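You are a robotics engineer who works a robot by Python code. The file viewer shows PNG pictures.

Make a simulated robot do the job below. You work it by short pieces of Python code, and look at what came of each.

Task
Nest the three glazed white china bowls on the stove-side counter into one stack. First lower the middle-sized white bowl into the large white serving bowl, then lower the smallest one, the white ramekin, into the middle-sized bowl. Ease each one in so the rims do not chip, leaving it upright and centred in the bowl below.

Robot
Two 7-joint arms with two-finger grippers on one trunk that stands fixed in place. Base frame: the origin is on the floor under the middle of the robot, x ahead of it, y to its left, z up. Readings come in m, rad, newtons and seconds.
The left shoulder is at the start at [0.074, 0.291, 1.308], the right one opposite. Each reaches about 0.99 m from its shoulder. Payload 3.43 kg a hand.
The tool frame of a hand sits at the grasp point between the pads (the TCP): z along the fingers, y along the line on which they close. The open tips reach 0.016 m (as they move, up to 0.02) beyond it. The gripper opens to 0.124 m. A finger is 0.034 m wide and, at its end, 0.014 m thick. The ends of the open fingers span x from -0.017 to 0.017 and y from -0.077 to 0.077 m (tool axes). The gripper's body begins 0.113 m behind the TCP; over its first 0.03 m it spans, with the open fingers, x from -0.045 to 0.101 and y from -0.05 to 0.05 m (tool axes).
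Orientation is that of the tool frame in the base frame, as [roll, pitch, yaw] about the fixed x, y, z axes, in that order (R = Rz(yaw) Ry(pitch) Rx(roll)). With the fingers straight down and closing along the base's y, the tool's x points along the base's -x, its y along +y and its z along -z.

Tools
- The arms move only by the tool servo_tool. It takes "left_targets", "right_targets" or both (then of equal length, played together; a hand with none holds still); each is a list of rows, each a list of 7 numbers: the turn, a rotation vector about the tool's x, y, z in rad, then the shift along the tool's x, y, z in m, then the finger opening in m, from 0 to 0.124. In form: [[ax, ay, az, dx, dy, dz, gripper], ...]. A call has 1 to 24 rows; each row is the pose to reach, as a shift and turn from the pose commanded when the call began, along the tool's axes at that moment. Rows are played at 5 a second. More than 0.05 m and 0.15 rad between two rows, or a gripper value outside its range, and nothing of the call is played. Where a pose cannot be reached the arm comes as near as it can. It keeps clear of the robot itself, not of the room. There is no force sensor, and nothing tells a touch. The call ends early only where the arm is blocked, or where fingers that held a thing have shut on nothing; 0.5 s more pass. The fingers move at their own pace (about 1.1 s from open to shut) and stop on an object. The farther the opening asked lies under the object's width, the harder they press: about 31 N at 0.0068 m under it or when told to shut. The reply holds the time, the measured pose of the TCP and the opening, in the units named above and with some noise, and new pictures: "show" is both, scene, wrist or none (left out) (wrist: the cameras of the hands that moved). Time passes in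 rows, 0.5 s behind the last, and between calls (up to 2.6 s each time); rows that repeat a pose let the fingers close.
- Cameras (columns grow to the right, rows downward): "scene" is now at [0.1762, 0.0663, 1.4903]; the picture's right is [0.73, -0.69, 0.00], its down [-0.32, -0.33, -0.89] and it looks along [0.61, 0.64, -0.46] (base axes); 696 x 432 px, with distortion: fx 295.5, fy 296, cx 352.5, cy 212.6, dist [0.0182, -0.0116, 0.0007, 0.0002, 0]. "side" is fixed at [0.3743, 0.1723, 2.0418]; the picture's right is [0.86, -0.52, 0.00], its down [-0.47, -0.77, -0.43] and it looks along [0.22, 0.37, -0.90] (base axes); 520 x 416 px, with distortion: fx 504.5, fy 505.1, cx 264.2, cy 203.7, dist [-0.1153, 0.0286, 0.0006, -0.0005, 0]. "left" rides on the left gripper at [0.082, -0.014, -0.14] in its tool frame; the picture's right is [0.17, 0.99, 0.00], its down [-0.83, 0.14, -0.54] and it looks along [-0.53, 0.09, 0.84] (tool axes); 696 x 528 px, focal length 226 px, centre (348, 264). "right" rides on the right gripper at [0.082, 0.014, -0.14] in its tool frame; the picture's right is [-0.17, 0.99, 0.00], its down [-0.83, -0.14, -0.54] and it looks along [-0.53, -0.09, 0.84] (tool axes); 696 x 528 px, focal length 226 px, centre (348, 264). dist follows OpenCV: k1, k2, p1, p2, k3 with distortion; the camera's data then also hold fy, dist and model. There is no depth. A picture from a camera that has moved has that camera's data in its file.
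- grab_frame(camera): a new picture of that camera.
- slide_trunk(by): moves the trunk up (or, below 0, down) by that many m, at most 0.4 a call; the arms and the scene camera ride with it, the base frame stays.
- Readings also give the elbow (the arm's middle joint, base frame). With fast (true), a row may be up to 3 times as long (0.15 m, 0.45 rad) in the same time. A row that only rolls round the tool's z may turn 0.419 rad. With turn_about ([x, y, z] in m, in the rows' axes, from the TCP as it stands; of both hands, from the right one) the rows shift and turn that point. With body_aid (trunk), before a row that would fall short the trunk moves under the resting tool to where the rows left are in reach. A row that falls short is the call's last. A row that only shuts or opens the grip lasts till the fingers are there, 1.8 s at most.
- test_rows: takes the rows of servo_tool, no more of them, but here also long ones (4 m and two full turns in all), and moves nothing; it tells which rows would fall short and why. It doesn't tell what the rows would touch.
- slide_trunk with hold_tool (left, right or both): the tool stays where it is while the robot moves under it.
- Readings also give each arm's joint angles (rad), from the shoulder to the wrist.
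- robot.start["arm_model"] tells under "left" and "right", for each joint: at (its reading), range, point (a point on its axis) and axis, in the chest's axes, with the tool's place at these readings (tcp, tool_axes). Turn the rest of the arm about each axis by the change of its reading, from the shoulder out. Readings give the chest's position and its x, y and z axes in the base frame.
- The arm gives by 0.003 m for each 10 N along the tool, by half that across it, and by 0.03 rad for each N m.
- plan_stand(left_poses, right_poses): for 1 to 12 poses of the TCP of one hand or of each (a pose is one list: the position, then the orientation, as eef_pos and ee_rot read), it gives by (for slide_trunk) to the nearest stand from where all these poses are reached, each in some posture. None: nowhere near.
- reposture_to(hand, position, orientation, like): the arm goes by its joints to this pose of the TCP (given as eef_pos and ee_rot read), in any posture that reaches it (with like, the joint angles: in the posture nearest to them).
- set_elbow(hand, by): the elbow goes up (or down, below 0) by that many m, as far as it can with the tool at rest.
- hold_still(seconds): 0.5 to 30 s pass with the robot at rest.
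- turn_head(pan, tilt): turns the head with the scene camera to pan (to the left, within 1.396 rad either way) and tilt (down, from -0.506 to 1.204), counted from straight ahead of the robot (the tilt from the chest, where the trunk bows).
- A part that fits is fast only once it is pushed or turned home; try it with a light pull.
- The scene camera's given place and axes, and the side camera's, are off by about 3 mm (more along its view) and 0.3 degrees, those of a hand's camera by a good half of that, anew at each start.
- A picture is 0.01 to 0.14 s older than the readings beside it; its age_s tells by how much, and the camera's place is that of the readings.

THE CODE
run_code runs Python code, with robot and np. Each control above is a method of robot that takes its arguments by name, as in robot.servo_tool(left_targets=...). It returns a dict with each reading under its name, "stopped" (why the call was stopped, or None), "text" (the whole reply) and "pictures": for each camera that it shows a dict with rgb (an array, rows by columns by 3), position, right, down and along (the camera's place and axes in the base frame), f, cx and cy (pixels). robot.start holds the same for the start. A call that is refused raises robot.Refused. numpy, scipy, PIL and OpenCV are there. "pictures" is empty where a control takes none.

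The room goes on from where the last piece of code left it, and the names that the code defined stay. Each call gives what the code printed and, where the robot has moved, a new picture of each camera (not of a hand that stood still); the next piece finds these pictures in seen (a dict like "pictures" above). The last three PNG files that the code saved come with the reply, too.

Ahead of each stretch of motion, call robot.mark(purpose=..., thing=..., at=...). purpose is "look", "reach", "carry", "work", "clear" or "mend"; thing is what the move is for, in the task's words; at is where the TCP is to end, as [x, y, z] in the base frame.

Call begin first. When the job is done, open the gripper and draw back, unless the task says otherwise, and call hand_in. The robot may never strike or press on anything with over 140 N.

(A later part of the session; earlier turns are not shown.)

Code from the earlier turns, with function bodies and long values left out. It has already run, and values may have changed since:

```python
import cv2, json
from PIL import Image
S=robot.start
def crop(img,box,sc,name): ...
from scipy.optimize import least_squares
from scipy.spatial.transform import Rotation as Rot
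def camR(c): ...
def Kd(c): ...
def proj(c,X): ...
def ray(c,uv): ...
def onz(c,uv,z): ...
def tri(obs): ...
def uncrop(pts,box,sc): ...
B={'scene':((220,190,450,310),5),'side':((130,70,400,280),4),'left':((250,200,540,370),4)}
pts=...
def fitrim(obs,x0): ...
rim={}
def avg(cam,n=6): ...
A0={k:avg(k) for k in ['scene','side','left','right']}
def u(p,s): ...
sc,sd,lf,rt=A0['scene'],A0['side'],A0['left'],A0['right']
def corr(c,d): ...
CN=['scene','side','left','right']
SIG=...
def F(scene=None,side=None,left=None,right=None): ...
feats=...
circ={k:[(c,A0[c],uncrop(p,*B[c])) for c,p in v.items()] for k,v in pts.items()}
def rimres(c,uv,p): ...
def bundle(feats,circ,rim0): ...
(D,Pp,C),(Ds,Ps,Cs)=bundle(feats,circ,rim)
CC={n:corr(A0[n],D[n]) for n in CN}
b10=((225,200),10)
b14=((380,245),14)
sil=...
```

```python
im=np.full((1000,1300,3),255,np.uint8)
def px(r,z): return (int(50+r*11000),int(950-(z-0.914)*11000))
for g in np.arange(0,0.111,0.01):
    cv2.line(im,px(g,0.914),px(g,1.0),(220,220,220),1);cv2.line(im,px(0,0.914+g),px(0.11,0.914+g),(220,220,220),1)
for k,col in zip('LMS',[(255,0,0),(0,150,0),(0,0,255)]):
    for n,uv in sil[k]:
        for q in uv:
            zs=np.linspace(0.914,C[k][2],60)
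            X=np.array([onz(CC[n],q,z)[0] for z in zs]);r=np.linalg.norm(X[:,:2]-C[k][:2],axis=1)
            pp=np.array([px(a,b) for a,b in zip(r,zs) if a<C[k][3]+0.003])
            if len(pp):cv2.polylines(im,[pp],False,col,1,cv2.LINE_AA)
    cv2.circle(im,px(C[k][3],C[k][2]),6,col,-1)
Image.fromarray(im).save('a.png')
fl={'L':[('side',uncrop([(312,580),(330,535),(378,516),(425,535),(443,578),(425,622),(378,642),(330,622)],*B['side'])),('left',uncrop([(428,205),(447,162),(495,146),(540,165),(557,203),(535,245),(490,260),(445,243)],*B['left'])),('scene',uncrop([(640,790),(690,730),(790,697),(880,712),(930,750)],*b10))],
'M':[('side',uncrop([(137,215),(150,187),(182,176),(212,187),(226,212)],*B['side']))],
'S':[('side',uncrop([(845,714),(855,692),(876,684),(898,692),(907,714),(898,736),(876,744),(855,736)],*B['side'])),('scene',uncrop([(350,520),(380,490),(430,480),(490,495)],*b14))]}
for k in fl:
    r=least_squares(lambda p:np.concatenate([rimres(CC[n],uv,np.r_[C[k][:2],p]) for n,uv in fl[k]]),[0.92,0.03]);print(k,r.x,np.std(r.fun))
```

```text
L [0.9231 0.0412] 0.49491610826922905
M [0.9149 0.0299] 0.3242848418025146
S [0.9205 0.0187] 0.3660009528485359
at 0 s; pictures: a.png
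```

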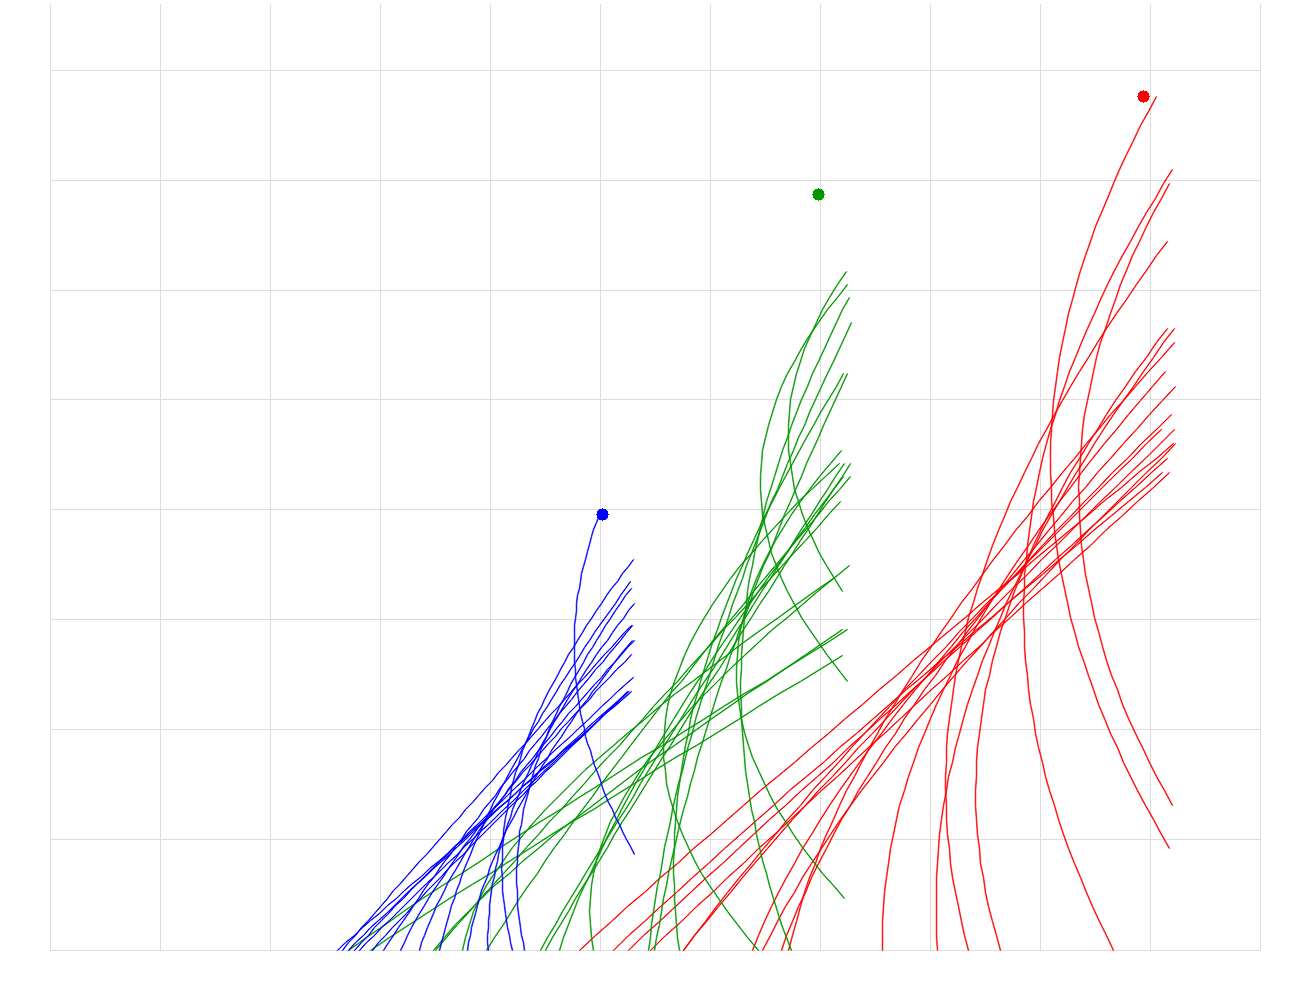

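```python
AM=S['arm_model']['left']
def fk(q,st):
    Rc=np.array(st['chest axes']).T;pc=np.array(st['chest position'])
    R=np.eye(3);t=np.zeros(3);P_=[];Ax=[]
    for i in range(7):
        p=np.array(AM['point'][i]);a=np.array(AM['axis'][i]);a=a/np.linalg.norm(a)
        P_.append(R@p+t);Ax.append(R@a)
        Ri=Rot.from_rotvec(a*(q[i]-AM['at'][i])).as_matrix()
        t=R@(p-Ri@p)+t;R=R@Ri
    tcp=R@np.array(AM['tcp'])+t;Rt=R@np.array(AM['tool_axes']).T
    return Rc@tcp+pc,Rc@Rt,np.array(P_)@Rc.T+pc,np.array(Ax)@Rc.T
lo,hi=np.array(AM['range']).T
def ik(p,R,q0,st):
    def res(q):
        a,b,_,_=fk(q,st)
        return np.r_[a-p,0.3*Rot.from_matrix(b@R.T).as_rotvec(),0.004*(q-q0)]
    r=least_squares(res,np.clip(q0,lo+1e-4,hi-1e-4),bounds=(lo,hi));return r.x,np.linalg.norm(r.fun[:6])
nrm=np.array([0.705,0.709,0])
def cabdist(X):
    X=np.atleast_2d(X);a=np.maximum(0.86-X@nrm,0);b=np.maximum(1.38-X[:,2],0);return np.hypot(a,b)
def armclear(q,st):
    tcp,R,Pj,_=fk(q,st);ch=np.vstack([Pj[3:],tcp])
    X=np.vstack([np.linspace(ch[i],ch[i+1],12) for i in range(len(ch)-1)])
    return cabdist(X).min()
def pose(st): return np.array(st['left_eef_pos']),Rot.from_euler('xyz',st['left_ee_rot']).as_matrix()
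def graspR(az,tilt):
    # az: direction from the pinched rim point to the bowl centre; fingers lean inward by tilt
    e=np.array([np.cos(az),np.sin(az),0]);up=np.array([0,0,1.])
    z=e*np.sin(tilt)-up*np.cos(tilt);y=e*np.cos(tilt)+up*np.sin(tilt)
    return np.c_[np.cross(y,z),y,z],e
def rows_from(p0,R0,path):
    return [list(map(float,np.r_[Rot.from_matrix(R0.T@R).as_rotvec(),R0.T@(p-p0),g])) for p,R,g in path]
def bez(cp,s):
    cp=[np.array(c,float) for c in cp]
    while len(cp)>1: cp=[a*(1-s)+b*s for a,b in zip(cp[:-1],cp[1:])]
    return cp[0]
def mkpath(cp,R0,R1,g0,g1,n,ease=True):
    ss=np.linspace(0,1,300);X=np.array([bez(cp,s) for s in ss]);Lc=np.r_[0,np.cumsum(np.linalg.norm(np.diff(X,axis=0),axis=1))]
    rv=Rot.from_matrix(R0.T@R1).as_rotvec();out=[]
    for i in range(1,n+1):
        t=i/n; f=0.5*t+0.5*(3*t*t-2*t**3) if ease else t
        s=np.interp(f*Lc[-1],Lc,ss)
        out.append((bez(cp,s),R0@Rot.from_rotvec(rv*f).as_matrix(),g0+(g1-g0)*f))
    return out
def sim(path,st,every=2):
    q=np.array(st['left_joint angles'])
    for i,(p,R,g) in enumerate(path):
        q,e=ik(p,R,q,st)
        if i%every==0 or i==len(path)-1:
            Pj=fk(q,st)[2];print(i,p.round(3),'err %.4f'%e,q.round(2),'elb',Pj[3].round(2),'j5',Pj[4].round(2),'clear %.3f'%armclear(q,st))
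    return q
print(fk(np.array(S['left_joint angles']),S)[0:3:2])
p0,R0=pose(S)
azM=np.radians(54);RM,eM=graspR(azM,np.radians(15))
rimM=np.r_[C['M'][:2],C['M'][2]]-eM*(C['M'][3]-0.003)
pre=rimM-RM[:,2]*0.055
print(rimM,pre)
path=mkpath([p0,p0+[0.03,0.08,-0.16],pre-eM*0.10+[0,0,0.03],pre],R0,RM,0.124,0.05,14)
sim(path,S,1)
print(robot.test_rows(left_targets=rows_from(p0,R0,path+[(rimM+RM[:,2]*0.006,RM,0.05)]))['text'])
```

```text
(array([0.3588, 0.557 , 1.2856]), array([[0.074 , 0.216 , 1.3082],
       [0.0741, 0.2909, 1.3082],
       [0.0625, 0.3723, 1.3891],
       [0.0671, 0.5612, 1.5839],
       [0.3377, 0.5033, 1.5863],
       [0.3587, 0.5572, 1.5306],
       [0.3587, 0.5571, 1.4755]]))
[0.5233 0.9049 0.9827] [0.5149 0.8934 1.0358]
0 [0.362 0.567 1.268] err 0.0000 [ 0.6   2.33  0.03  1.94 -1.44  0.75  1.93] elb [0.07 0.57 1.58] j5 [0.34 0.51 1.57] clear 0.204
1 [0.367 0.58  1.247] err 0.0000 [ 0.59  2.29  0.    1.95 -1.41  0.69  1.9 ] elb [0.07 0.58 1.56] j5 [0.34 0.53 1.55] clear 0.193
2 [0.374 0.598 1.222] err 0.0000 [ 0.57  2.25 -0.03  1.94 -1.38  0.62  1.85] elb [0.08 0.59 1.55] j5 [0.35 0.54 1.53] clear 0.179
3 [0.382 0.62  1.196] err 0.0000 [ 0.54  2.22 -0.08  1.92 -1.34  0.54  1.78] elb [0.09 0.6  1.54] j5 [0.36 0.56 1.51] clear 0.162
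4 [0.393 0.646 1.171] err 0.0000 [ 0.5   2.18 -0.12  1.87 -1.3   0.47  1.7 ] elb [0.1  0.61 1.53] j5 [0.37 0.59 1.48] clear 0.142
5 [0.404 0.675 1.146] err 0.0000 [ 0.45  2.15 -0.15  1.8  -1.24  0.42  1.59] elb [0.11 0.62 1.51] j5 [0.38 0.61 1.46] clear 0.120
6 [0.418 0.706 1.124] err 0.0000 [ 0.37  2.13 -0.17  1.71 -1.18  0.38  1.48] elb [0.12 0.62 1.5 ] j5 [0.39 0.64 1.44] clear 0.097
7 [0.432 0.739 1.104] err 0.0000 [ 0.28  2.11 -0.17  1.6  -1.11  0.37  1.37] elb [0.14 0.62 1.49] j5 [0.4  0.67 1.42] clear 0.076
8 [0.447 0.771 1.086] err 0.0000 [ 0.16  2.1  -0.15  1.49 -1.04  0.38  1.27] elb [0.16 0.62 1.48] j5 [0.41 0.69 1.4 ] clear 0.060
9 [0.462 0.803 1.072] err 0.0000 [ 0.04  2.1  -0.13  1.36 -0.96  0.42  1.18] elb [0.18 0.62 1.47] j5 [0.43 0.72 1.38] clear 0.045
10 [0.477 0.832 1.059] err 0.0000 [-0.1   2.11 -0.1   1.23 -0.88  0.47  1.11] elb [0.21 0.62 1.46] j5 [0.44 0.74 1.36] clear 0.034
11 [0.491 0.857 1.049] err 0.0000 [-0.23  2.13 -0.07  1.11 -0.8   0.53  1.07] elb [0.23 0.62 1.44] j5 [0.45 0.76 1.35] clear 0.035
12 [0.504 0.878 1.042] err 0.0000 [-0.36  2.14 -0.04  0.98 -0.72  0.6   1.04] elb [0.25 0.62 1.43] j5 [0.46 0.77 1.33] clear 0.041
13 [0.515 0.893 1.036] err 0.0000 [-0.46  2.16 -0.02  0.88 -0.66  0.67  1.04] elb [0.26 0.61 1.41] j5 [0.46 0.78 1.32] clear 0.050
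every row is in reach
at 0 s; pictures: scene, side
```

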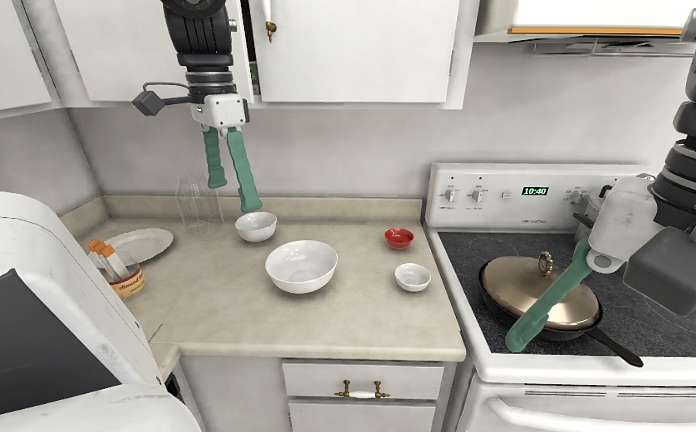

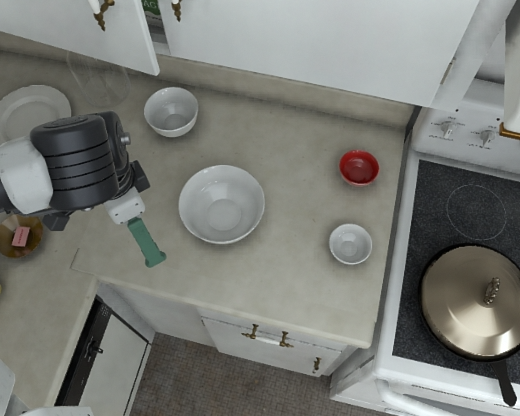

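```python
q=np.array(S['left_joint angles']);tcp,R,Pj,Ax=fk(q,S)
def overlay(c,segs,sc_,name,box=None):
    h,w=c['rgb'].shape[:2];box=box or (0,0,w,h)
    im=cv2.resize(c['rgb'][box[1]:box[3],box[0]:box[2]],None,fx=sc_,fy=sc_,interpolation=cv2.INTER_CUBIC).copy()
    for X,col in segs:
        uv=(proj(c,X)-box[:2]+0.5)*sc_-0.5
        if len(uv)==1: cv2.circle(im,tuple(int(v) for v in uv[0]),4,col,-1)
        else: cv2.polylines(im,[(uv*16).round().astype(np.int32)],False,col,1,cv2.LINE_AA,4)
    Image.fromarray(im).save(name)
segs=[(np.vstack([Pj[4]+(Pj[3]-Pj[4])*0.4,Pj[4:],tcp]),(255,0,0))]+[(np.array([Pj[i]-Ax[i]*0.05,Pj[i]+Ax[i]*0.05]),(0,255,0)) for i in (4,5)]+[(Pj[i],(255,255,0)) for i in (4,5,6)]
for sg in (1,-1):
    segs.append((tcp+np.array([[-.017,sg*.062,.016],[.017,sg*.062,.016],[.017,sg*.077,.016],[-.017,sg*.077,.016],[-.017,sg*.062,.016]])@R.T,(255,0,255)))
overlay(CC['side'],segs,4,'a.png',(0,80,260,300));overlay(CC['scene'],segs,5,'b.png',(110,0,300,230))
for dz in (-0.12,-0.18):
    st=dict(S);st['chest position']=np.array(S['chest position'])+[0,0,dz]
    p1=p0+[0,0,dz]
    print(dz);sim(mkpath([p1,pre-eM*0.12+[0,0,0.02],pre],R0,RM,0.124,0.05,12),st,2)
```

```text
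-0.12
0 [0.365 0.576 1.157] err 0.0000 [ 0.59  2.35  0.03  1.9  -1.45  0.77  1.88] elb [0.07 0.56 1.46] j5 [0.34 0.52 1.46] clear 0.198
2 [0.384 0.627 1.134] err 0.0000 [ 0.53  2.32 -0.05  1.79 -1.39  0.68  1.69] elb [0.09 0.57 1.45] j5 [0.37 0.56 1.44] clear 0.157
4 [0.411 0.693 1.106] err 0.0000 [ 0.42  2.29 -0.13  1.63 -1.3   0.61  1.46] elb [0.12 0.58 1.44] j5 [0.39 0.62 1.41] clear 0.108
6 [0.441 0.763 1.078] err 0.0000 [ 0.25  2.27 -0.17  1.41 -1.16  0.6   1.23] elb [0.16 0.59 1.42] j5 [0.42 0.67 1.38] clear 0.073
8 [0.474 0.827 1.054] err 0.0000 [ 0.03  2.26 -0.17  1.16 -1.01  0.67  1.05] elb [0.2  0.59 1.39] j5 [0.44 0.72 1.35] clear 0.049
10 [0.504 0.877 1.04 ] err 0.0000 [-0.2   2.27 -0.17  0.91 -0.85  0.8   0.96] elb [0.25 0.59 1.36] j5 [0.46 0.76 1.32] clear 0.060
11 [0.515 0.893 1.036] err 0.0000 [-0.3   2.27 -0.16  0.8  -0.78  0.87  0.95] elb [0.27 0.59 1.34] j5 [0.47 0.77 1.31] clear 0.068
-0.18
0 [0.365 0.576 1.102] err 0.0000 [ 0.59  2.36  0.03  1.89 -1.45  0.78  1.86] elb [0.07 0.56 1.4 ] j5 [0.35 0.52 1.4 ] clear 0.200
2 [0.385 0.629 1.091] err 0.0000 [ 0.52  2.35 -0.05  1.75 -1.41  0.72  1.65] elb [0.09 0.56 1.4 ] j5 [0.37 0.56 1.39] clear 0.162
4 [0.412 0.695 1.077] err 0.0000 [ 0.4   2.35 -0.12  1.56 -1.32  0.68  1.41] elb [0.12 0.57 1.39] j5 [0.39 0.62 1.38] clear 0.118
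6 [0.443 0.765 1.062] err 0.0000 [ 0.24  2.35 -0.18  1.33 -1.2   0.7   1.17] elb [0.16 0.57 1.38] j5 [0.42 0.67 1.36] clear 0.082
8 [0.475 0.829 1.049] err 0.0000 [ 0.03  2.34 -0.21  1.06 -1.04  0.8   0.99] elb [0.21 0.57 1.35] j5 [0.45 0.72 1.33] clear 0.058
10 [0.504 0.878 1.039] err 0.0001 [-0.2   2.34 -0.24  0.8  -0.88  0.96  0.92] elb [0.26 0.57 1.32] j5 [0.47 0.75 1.31] clear 0.072
11 [0.515 0.893 1.036] err 0.0001 [-0.29  2.34 -0.25  0.69 -0.8   1.03  0.92] elb [0.28 0.57 1.3 ] j5 [0.47 0.77 1.3 ] clear 0.082
at 0 s; pictures: a.png, b.png
```

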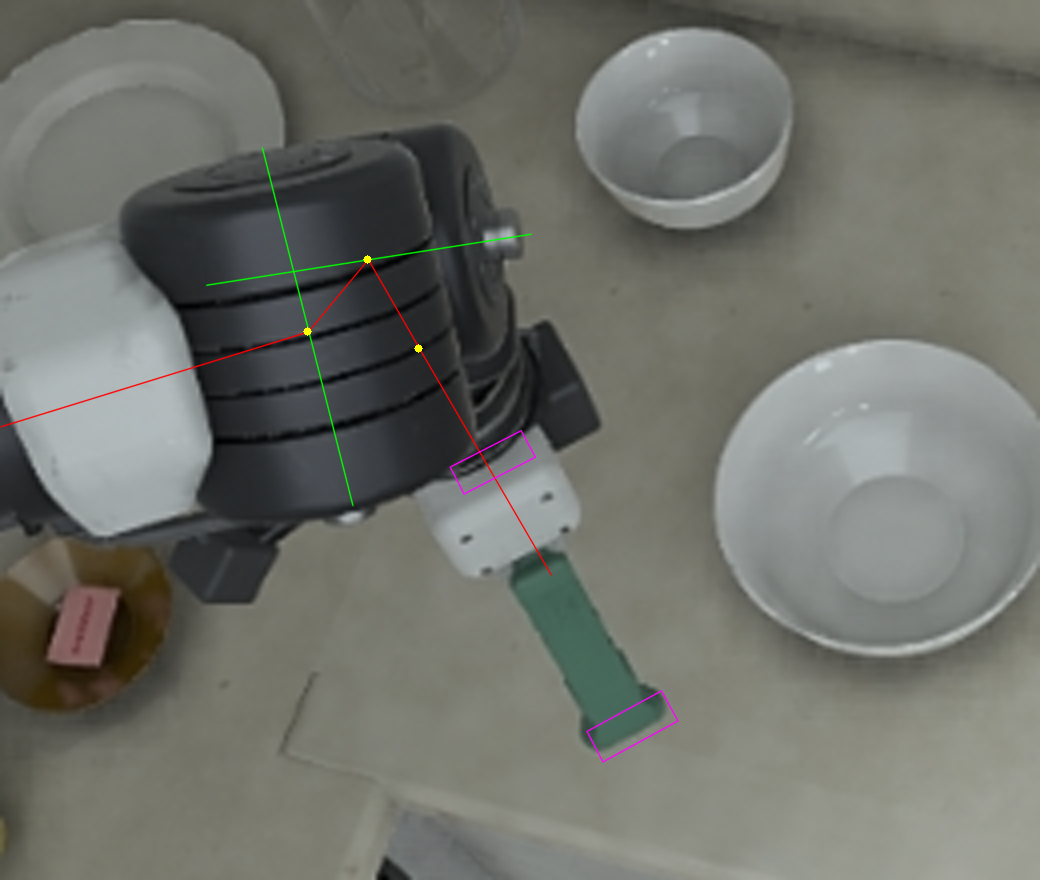

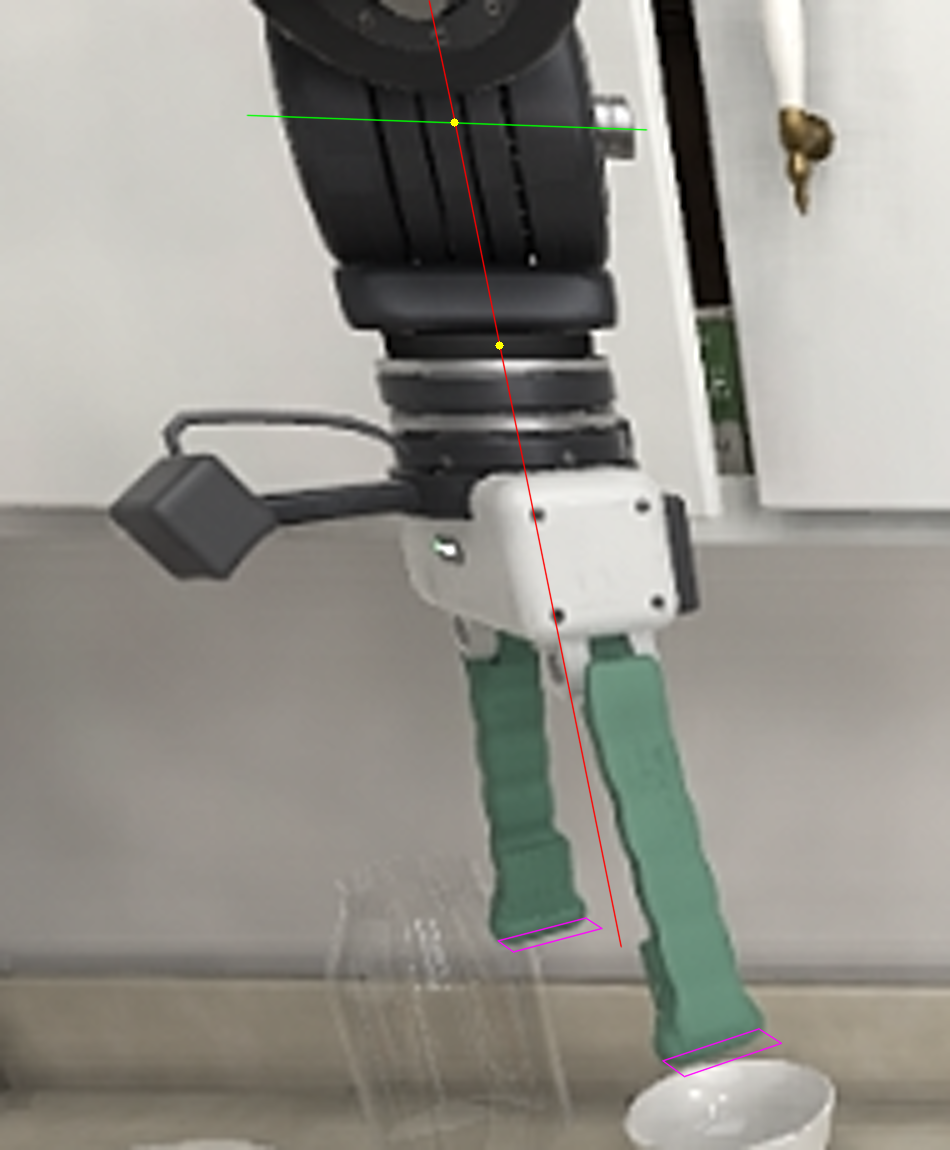

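```python
mvec=np.array([-0.709,0.705,0])
def cabdist(X):
    X=np.atleast_2d(X);n_=X@nrm;m_=X@mvec
    d1=np.hypot(np.maximum(0.922-n_,0),np.maximum(1.38-X[:,2],0))
    d2=np.hypot(np.maximum(0.905-n_,0),np.maximum(1.398-X[:,2],0))
    front=0.858+np.clip((m_-0.155)/0.43,0,1)*0.047
    d3=np.sqrt(np.maximum(front-n_,0)**2+np.maximum(1.398-X[:,2],0)**2+np.maximum(0.15-m_,0)**2)
    d4=np.sqrt(np.maximum(0.82-n_,0)**2+np.maximum(1.51-X[:,2],0)**2+np.maximum(0.08-m_,0)**2)
    return np.minimum.reduce([d1,d2,d3,d4])
def cyl(p,a,r,h):
    b=np.cross(a,[0.3,0.2,0.9]);b/=np.linalg.norm(b);c=np.cross(a,b);t=np.linspace(0,2*np.pi,20)[:,None]
    return np.vstack([p+a*s+r*(np.cos(t)*b+np.sin(t)*c) for s in (-h,0,h)])
def armclear(q,st):
    tcp,R,Pj,Ax=fk(q,st)
    return min(cabdist(np.vstack([cyl(Pj[4],Ax[4],0.044,0.052),cyl(Pj[5],Ax[5],0.044,0.052)])).min(),cabdist(np.linspace(Pj[3],Pj[3]+(Pj[4]-Pj[3])*0.85,10)).min()-0.06)
RM,eM=graspR(azM,np.radians(14))
pre=rimM-RM[:,2]*0.042
w1=pre-eM*0.12+[0,0,0.006]
path1=mkpath([p0,p0+[0.03,0.08,-0.16],w1-eM*0.06+[0,0,0.02],w1],R0,RM,0.124,0.05,13)
path2=mkpath([w1,pre],RM,RM,0.05,0.05,6)
sim(path1+path2,S,1)
print(robot.test_rows(left_targets=rows_from(p0,R0,path1+path2)))
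```

```text
0 [0.362 0.566 1.27 ] err 0.0000 [ 0.6   2.33  0.04  1.94 -1.44  0.76  1.93] elb [0.07 0.57 1.58] j5 [0.34 0.51 1.57] clear 0.106
1 [0.365 0.577 1.25 ] err 0.0000 [ 0.6   2.3   0.01  1.96 -1.42  0.7   1.9 ] elb [0.07 0.58 1.57] j5 [0.34 0.52 1.56] clear 0.101
2 [0.37  0.591 1.227] err 0.0000 [ 0.59  2.26 -0.03  1.96 -1.39  0.63  1.86] elb [0.08 0.59 1.55] j5 [0.35 0.53 1.53] clear 0.096
3 [0.375 0.608 1.202] err 0.0000 [ 0.57  2.22 -0.07  1.96 -1.35  0.55  1.8 ] elb [0.08 0.6  1.54] j5 [0.35 0.55 1.51] clear 0.096
4 [0.381 0.627 1.175] err 0.0000 [ 0.56  2.18 -0.12  1.95 -1.32  0.47  1.73] elb [0.09 0.61 1.53] j5 [0.36 0.57 1.49] clear 0.098
5 [0.388 0.649 1.148] err 0.0000 [ 0.53  2.14 -0.16  1.92 -1.27  0.39  1.65] elb [0.09 0.62 1.51] j5 [0.36 0.59 1.46] clear 0.089
6 [0.395 0.673 1.123] err 0.0000 [ 0.5   2.11 -0.21  1.87 -1.23  0.33  1.55] elb [0.1  0.63 1.5 ] j5 [0.37 0.61 1.44] clear 0.076
7 [0.403 0.697 1.099] err 0.0000 [ 0.46  2.07 -0.24  1.82 -1.17  0.28  1.44] elb [0.1  0.63 1.49] j5 [0.37 0.63 1.41] clear 0.070
8 [0.411 0.722 1.078] err 0.0000 [ 0.42  2.04 -0.26  1.75 -1.12  0.24  1.34] elb [0.11 0.64 1.47] j5 [0.38 0.65 1.39] clear 0.065
9 [0.42  0.746 1.06 ] err 0.0000 [ 0.35  2.02 -0.26  1.68 -1.07  0.22  1.24] elb [0.12 0.64 1.46] j5 [0.38 0.67 1.37] clear 0.050
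10 [0.429 0.768 1.046] err 0.0000 [ 0.28  2.   -0.24  1.6  -1.02  0.22  1.16] elb [0.13 0.64 1.46] j5 [0.39 0.69 1.36] clear 0.040
11 [0.438 0.786 1.036] err 0.0000 [ 0.2   2.   -0.21  1.53 -0.97  0.23  1.09] elb [0.14 0.64 1.45] j5 [0.39 0.71 1.35] clear 0.033
12 [0.447 0.8   1.029] err 0.0000 [ 0.13  2.   -0.18  1.47 -0.93  0.24  1.04] elb [0.15 0.64 1.44] j5 [0.4  0.72 1.34] clear 0.028
13 [0.455 0.811 1.029] err 0.0000 [ 0.05  2.01 -0.14  1.41 -0.91  0.28  1.03] elb [0.17 0.64 1.44] j5 [0.41 0.73 1.34] clear 0.020
14 [0.468 0.828 1.028] err 0.0000 [-0.06  2.03 -0.09  1.31 -0.87  0.35  1.01] elb [0.19 0.64 1.44] j5 [0.42 0.74 1.33] clear 0.013
15 [0.482 0.848 1.026] err 0.0000 [-0.19  2.07 -0.04  1.18 -0.82  0.43  1.  ] elb [0.21 0.63 1.43] j5 [0.44 0.75 1.33] clear 0.008
16 [0.496 0.868 1.025] err 0.0001 [-0.33  2.1  -0.    1.04 -0.76  0.53  0.99] elb [0.24 0.62 1.42] j5 [0.45 0.77 1.32] clear 0.009
17 [0.509 0.885 1.024] err 0.0001 [-0.46  2.13  0.03  0.91 -0.71  0.63  1.  ] elb [0.26 0.62 1.41] j5 [0.46 0.78 1.32] clear 0.011
18 [0.517 0.897 1.023] err 0.0000 [-0.56  2.16  0.04  0.8  -0.66  0.71  1.02] elb [0.27 0.61 1.39] j5 [0.47 0.79 1.31] clear 0.012
{'stopped': None, 'text': 'every row is in reach', 'every row is in reach': '', 'pictures': {}}
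at 0 s; pictures: scene, side
```

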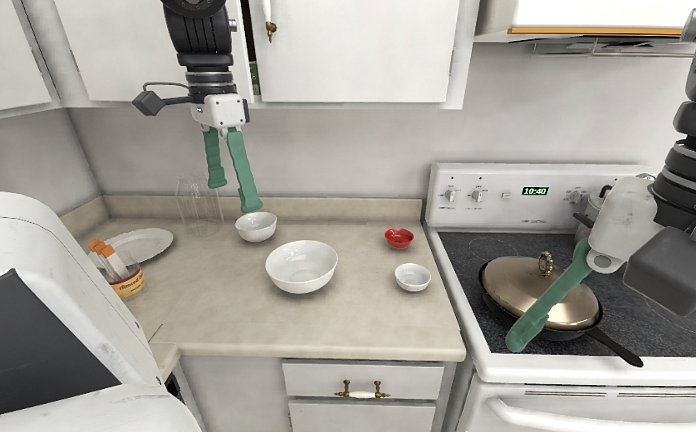

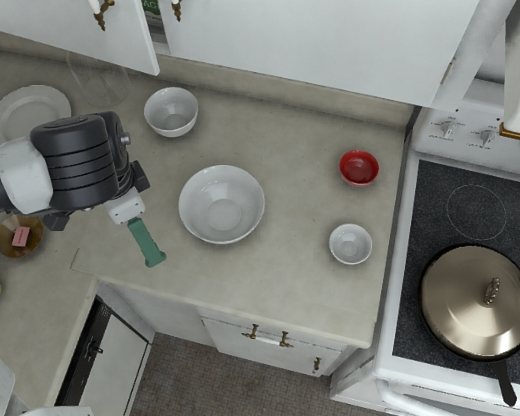

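```python
def ik_elb(p,R,q0,st,ez):
    def res(q):
        a,b,Pj,_=fk(q,st)
        return np.r_[a-p,0.3*Rot.from_matrix(b@R.T).as_rotvec(),0.1*(Pj[3,2]-ez),0.0005*(q-q0)]
    r=least_squares(res,np.clip(q0,lo+1e-4,hi-1e-4),bounds=(lo,hi));return r.x,np.linalg.norm(r.fun[:6])
w1=pre-eM*0.17+[0,0,0.012]
path1=mkpath([p0,p0+[0.01,0.05,-0.15],w1-eM*0.05+[0,0,0.03],w1],R0,RM,0.124,0.05,12)
q1=sim(path1,S,3)
for ez in (1.35,1.28,1.2):
    q,e=ik_elb(w1,RM,q1,S,ez);print(ez,e)
    st=dict(S);st['left_joint angles']=q
    sim(mkpath([w1,pre],RM,RM,0.05,0.05,7),st,2)
```

```text
0 [0.36  0.564 1.269] err 0.0000 [ 0.61  2.33  0.04  1.96 -1.44  0.75  1.93] elb [0.07 0.57 1.58] j5 [0.34 0.51 1.57] clear 0.109
3 [0.367 0.599 1.196] err 0.0000 [ 0.61  2.21 -0.08  2.02 -1.36  0.53  1.83] elb [0.07 0.6  1.54] j5 [0.34 0.54 1.51] clear 0.112
6 [0.381 0.662 1.116] err 0.0000 [ 0.59  2.09 -0.26  1.96 -1.24  0.28  1.55] elb [0.08 0.63 1.49] j5 [0.35 0.6  1.43] clear 0.100
9 [0.402 0.729 1.057] err 0.0000 [ 0.5   2.   -0.35  1.79 -1.1   0.15  1.24] elb [0.1  0.65 1.46] j5 [0.36 0.66 1.37] clear 0.076
11 [0.417 0.759 1.035] err 0.0000 [ 0.41  1.96 -0.32  1.68 -1.04  0.13  1.1 ] elb [0.11 0.65 1.44] j5 [0.37 0.69 1.35] clear 0.060
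1.35 1.5252842828209005e-06
0 [0.427 0.773 1.034] err 0.0002 [ 0.44  1.72 -0.06  1.55 -1.35 -0.04  0.93] elb [0.11 0.67 1.36] j5 [0.38 0.71 1.35] clear 0.038
2 [0.458 0.816 1.03 ] err 0.0001 [ 0.    1.88  0.12  1.33 -1.13  0.17  0.88] elb [0.16 0.66 1.4 ] j5 [0.41 0.74 1.34] clear 0.009
4 [0.493 0.863 1.026] err 0.0001 [-0.35  2.02  0.21  1.02 -0.96  0.42  0.85] elb [0.22 0.63 1.4 ] j5 [0.45 0.77 1.33] clear 0.003
6 [0.517 0.897 1.023] err 0.0001 [-0.62  2.13  0.22  0.73 -0.83  0.66  0.86] elb [0.27 0.61 1.38] j5 [0.48 0.79 1.31] clear 0.005
1.28 0.0008082150388138088
0 [0.427 0.773 1.034] err 0.0003 [ 0.45  1.71 -0.05  1.54 -1.36 -0.05  0.92] elb [0.11 0.67 1.36] j5 [0.38 0.71 1.35] clear 0.038
2 [0.458 0.816 1.03 ] err 0.0001 [ 0.    1.88  0.13  1.33 -1.13  0.16  0.88] elb [0.16 0.66 1.4 ] j5 [0.41 0.74 1.34] clear 0.009
4 [0.493 0.863 1.026] err 0.0001 [-0.35  2.02  0.22  1.02 -0.96  0.41  0.85] elb [0.22 0.63 1.4 ] j5 [0.45 0.77 1.33] clear 0.003
6 [0.517 0.897 1.023] err 0.0001 [-0.62  2.13  0.23  0.73 -0.83  0.66  0.86] elb [0.27 0.61 1.38] j5 [0.48 0.79 1.31] clear 0.005
1.2 0.0019080604176569104
0 [0.427 0.773 1.034] err 0.0003 [ 0.45  1.72 -0.05  1.54 -1.36 -0.05  0.93] elb [0.11 0.67 1.36] j5 [0.38 0.71 1.35] clear 0.038
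2 [0.458 0.816 1.03 ] err 0.0001 [ 0.    1.88  0.13  1.33 -1.13  0.16  0.88] elb [0.16 0.66 1.4 ] j5 [0.41 0.74 1.34] clear 0.009
4 [0.493 0.863 1.026] err 0.0001 [-0.35  2.02  0.21  1.02 -0.96  0.42  0.85] elb [0.22 0.63 1.4 ] j5 [0.45 0.77 1.33] clear 0.003
6 [0.517 0.897 1.023] err 0.0001 [-0.62  2.13  0.23  0.73 -0.83  0.66  0.86] elb [0.27 0.61 1.38] j5 [0.48 0.79 1.31] clear 0.005
at 0 s; pictures: none, as the robot has not moved
```

```python
def minclear(path,st,q):
    m=9;E=0
    for p,R,g in path:
        q,e=ik(p,R,q,st);m=min(m,armclear(q,st));E=max(E,e)
    return m,E,q
for dz in (0,-0.1,-0.2):
  for az in (30,45,60):
    for tl in (16,):
        st=dict(S);st['chest position']=np.array(S['chest position'])+[0,0,dz]
        R_,e_=graspR(np.radians(az),np.radians(tl));Rw,_=graspR(np.radians(az),np.radians(tl+14))
        rp=C['M'][:3]-e_*0.067;pr=rp-R_[:,2]*0.034;w=pr-eM*0.12+[0,0,0.0]
        pa=p0+[0,0,dz]
        path=mkpath([pa,pa+[0.01,0.05,-0.15-dz*0.6],w-eM*0.07+[0,0,0.0],w],R0,Rw,0.124,0.05,10)+mkpath([w,pr],Rw,R_,0.05,0.05,6)
        m,E,q=minclear(path,st,np.array(S['left_joint angles']))
        print(dz,az,tl,'min %.3f end %.3f err %.4f'%(m,armclear(q,st),E),q.round(2),fk(q,st)[2][3:5].round(2).ravel())
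print(onz(CC['left'],u([(915,200),(835,0)],2.2),0.914),onz(CC['side'],u([(255,735),(140,1055)],2.6),0.914))
crop(rt['rgb'],(220,0,420,110),5,'a.png');crop(lf['rgb'],(80,0,300,110),5,'b.png')
```

```text
0 30 16 min 0.023 end 0.023 err 0.0002 [-0.53  2.05  0.03  0.77 -0.55  0.76  0.57] [0.24 0.63 1.38 0.42 0.82 1.3 ]
0 45 16 min 0.019 end 0.019 err 0.0001 [-0.51  2.08  0.08  0.84 -0.66  0.63  0.81] [0.25 0.62 1.39 0.45 0.8  1.3 ]
0 60 16 min 0.018 end 0.018 err 0.0001 [-0.57  2.15  0.11  0.83 -0.72  0.61  1.1 ] [0.27 0.61 1.39 0.48 0.77 1.3 ]
-0.1 30 16 min 0.032 end 0.032 err 0.0001 [-0.32  2.14 -0.15  0.74 -0.65  0.9   0.53] [0.24 0.62 1.33 0.43 0.82 1.29]
-0.1 45 16 min 0.028 end 0.028 err 0.0001 [-0.31  2.18 -0.08  0.81 -0.76  0.77  0.76] [0.25 0.61 1.34 0.45 0.79 1.3 ]
-0.1 60 16 min 0.027 end 0.027 err 0.0001 [-0.38  2.24 -0.04  0.8  -0.82  0.75  1.04] [0.27 0.59 1.34 0.48 0.77 1.29]
-0.2 30 16 min 0.046 end 0.051 err 0.0001 [-0.28  2.25 -0.3   0.59 -0.65  1.15  0.53] [0.26 0.6  1.26 0.43 0.81 1.27]
-0.2 45 16 min 0.043 end 0.046 err 0.0001 [-0.27  2.3  -0.24  0.67 -0.78  1.03  0.74] [0.26 0.58 1.27 0.46 0.78 1.28]
-0.2 60 16 min 0.040 end 0.048 err 0.0001 [-0.34  2.36 -0.22  0.65 -0.84  1.02  1.01] [0.29 0.57 1.27 0.49 0.76 1.28]
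[[0.2107 0.657  0.914 ]
 [0.1129 0.5653 0.914 ]] [[0.2067 0.6558 0.914 ]
 [0.0098 0.4522 0.914 ]]
at 0 s; pictures: a.png, b.png
```

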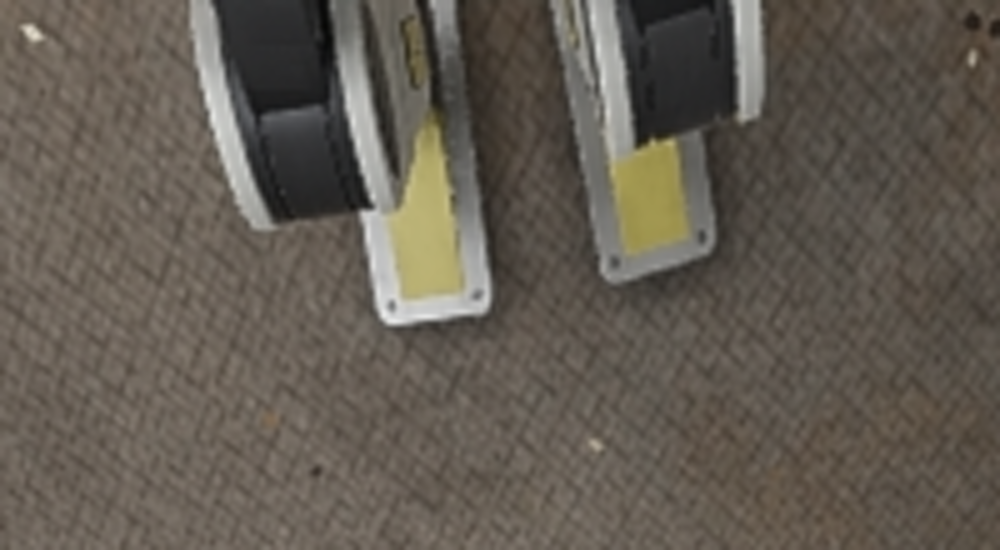

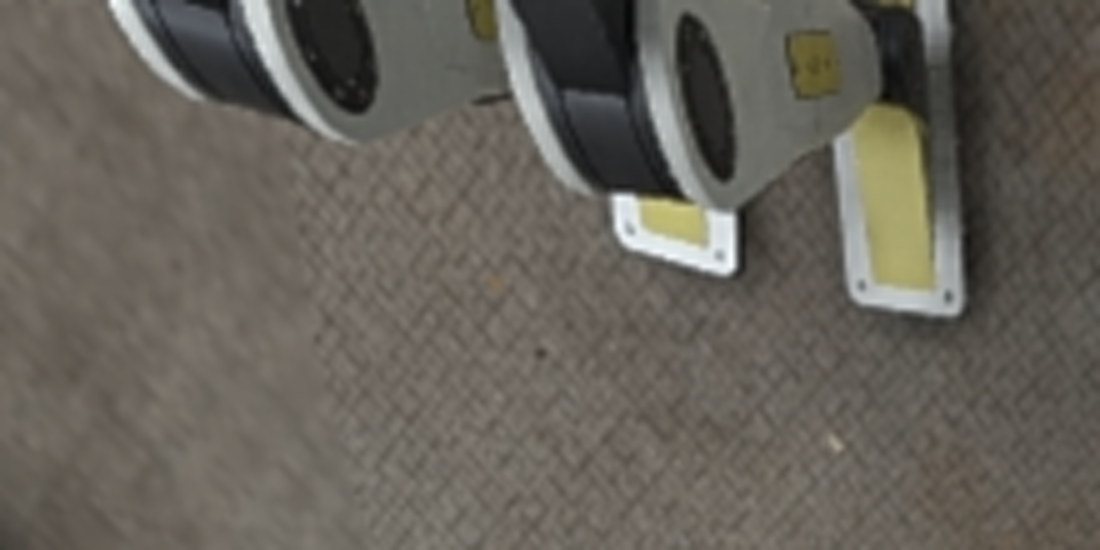

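```python
azM=np.radians(45)
RM,eM=graspR(azM,np.radians(15));Rpre,_=graspR(azM,np.radians(32))
rimM=C['M'][:3]-eM*0.067
pre=rimM-Rpre[:,2]*0.052
path1=mkpath([p0,p0+[0.01,0.07,-0.15],pre-eM*0.10+[0,-0.02,0.03],pre],R0,Rpre,0.124,0.05,15)
sim(path1,S,2);m,E,q=minclear(path1,S,np.array(S['left_joint angles']));print(m,E)
cur=[p0,R0];last=S
def go(path,**kw):
    global last
    r=robot.servo_tool(left_targets=rows_from(cur[0],cur[1],path),**kw)
    cur[0],cur[1]=path[-1][0],path[-1][1];last=r
    p,R=pose(r);print(r['text']);print('stopped',r['stopped'],'err',(p-cur[0]),Rot.from_matrix(R@cur[1].T).as_rotvec(),'clear',armclear(np.array(r['left_joint angles']),r))
    return r
if m>0.045:
    robot.mark(purpose='reach',thing='middle-sized white bowl',at=[float(v) for v in rimM+RM[:,2]*0.006])
    r=go(path1)
```

```text
0 [0.36  0.566 1.269] err 0.0000 [ 0.61  2.33  0.04  1.96 -1.44  0.74  1.94] elb [0.07 0.57 1.58] j5 [0.34 0.51 1.57] clear 0.110
2 [0.366 0.594 1.226] err 0.0000 [ 0.63  2.25 -0.04  2.01 -1.39  0.58  1.88] elb [0.07 0.59 1.55] j5 [0.34 0.53 1.53] clear 0.108
4 [0.377 0.636 1.176] err 0.0000 [ 0.63  2.17 -0.15  2.01 -1.32  0.38  1.76] elb [0.07 0.61 1.52] j5 [0.34 0.56 1.49] clear 0.112
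6 [0.395 0.691 1.129] err 0.0000 [ 0.62  2.09 -0.28  1.94 -1.22  0.19  1.55] elb [0.07 0.63 1.49] j5 [0.34 0.61 1.44] clear 0.095
8 [0.418 0.752 1.09 ] err 0.0000 [ 0.59  2.02 -0.38  1.81 -1.08  0.05  1.31] elb [0.08 0.64 1.47] j5 [0.35 0.66 1.39] clear 0.079
10 [0.445 0.81  1.059] err 0.0000 [ 0.5   1.95 -0.4   1.64 -0.93 -0.01  1.06] elb [0.1  0.65 1.44] j5 [0.36 0.7  1.35] clear 0.057
12 [0.473 0.859 1.039] err 0.0000 [ 0.35  1.88 -0.32  1.47 -0.81 -0.01  0.86] elb [0.12 0.66 1.41] j5 [0.36 0.74 1.32] clear 0.047
14 [0.496 0.892 1.027] err 0.0000 [ 0.14  1.86 -0.18  1.32 -0.7   0.03  0.74] elb [0.14 0.66 1.4 ] j5 [0.37 0.77 1.3 ] clear 0.049
0.047222285658209975 4.0269310266064634e-05
clock: 3.5
left_eef_pos: [0.4946, 0.8921, 1.0249]
left_ee_rot: [2.589, 0.0, 2.355]
left_gripper_width: 0.0501
left_joint angles: [0.11, 1.908, -0.229, 1.332, -0.634, 0.065, 0.794]
left_elbow: [0.146, 0.6599, 1.4104]
right_eef_pos: [0.4331, 0.0282, 1.2592]
right_ee_rot: [3.141, 0.002, -3.14]
right_gripper_width: 0.1239
right_joint angles: [2.845, -0.017, -1.719, 1.648, -1.328, 0.796, -3.009]
right_elbow: [0.3433, -0.2561, 1.5841]
left joints allow a turn about the tool's z of: [4.887, -2.443]
trunk travel left (down, up): [-0.463, 0.128]
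chest position: [0.0562, 0.0001, 1.3174]
chest axes: [[0.8953, 0.0, -0.4455], [0.0, 1.0, -0.0001], [0.4455, 0.0001, 0.8953]]
head pan, tilt: [0.812, 0.476]
stopped None err [-0.0011 -0.     -0.0019] [-0.0042  0.0042 -0.0012] clear 0.04912937608605209
at 4 s; pictures: scene, left, side
```

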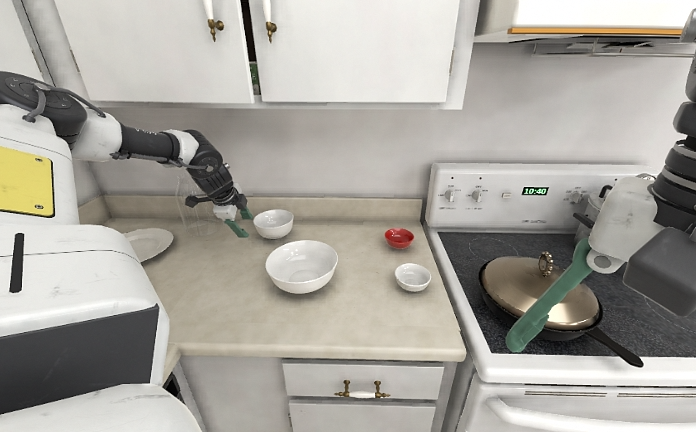

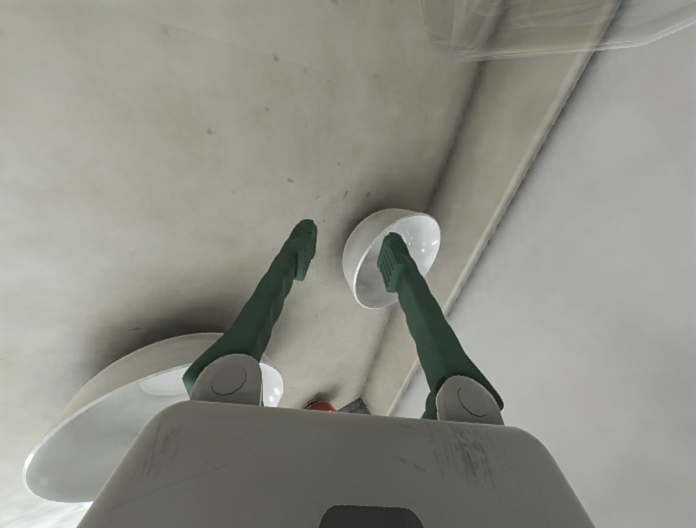

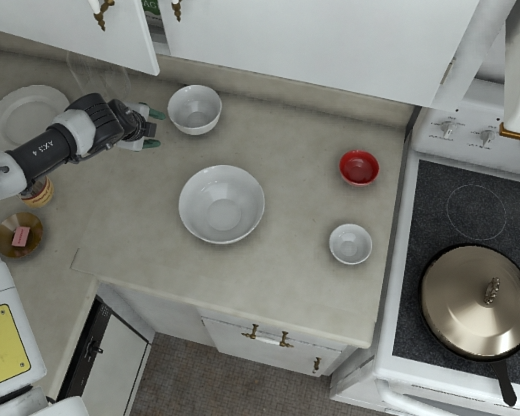

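```python
A1={k:avg(k) for k in ['scene','side','left']}
print(np.abs(A1['side']['rgb'].astype(int)-seen['side']['rgb'])[80:140,160:230].mean())
B1={'scene':((215,185,345,305),9),'side':((120,70,280,250),6),'left':((270,185,460,325),7)}
for k,n in zip(B1,'abc'):crop(A1[k]['rgb'],*B1[k],n+'.png')
```

```text
0.6332539682539683
at 4 s; pictures: a.png, b.png, c.png
```

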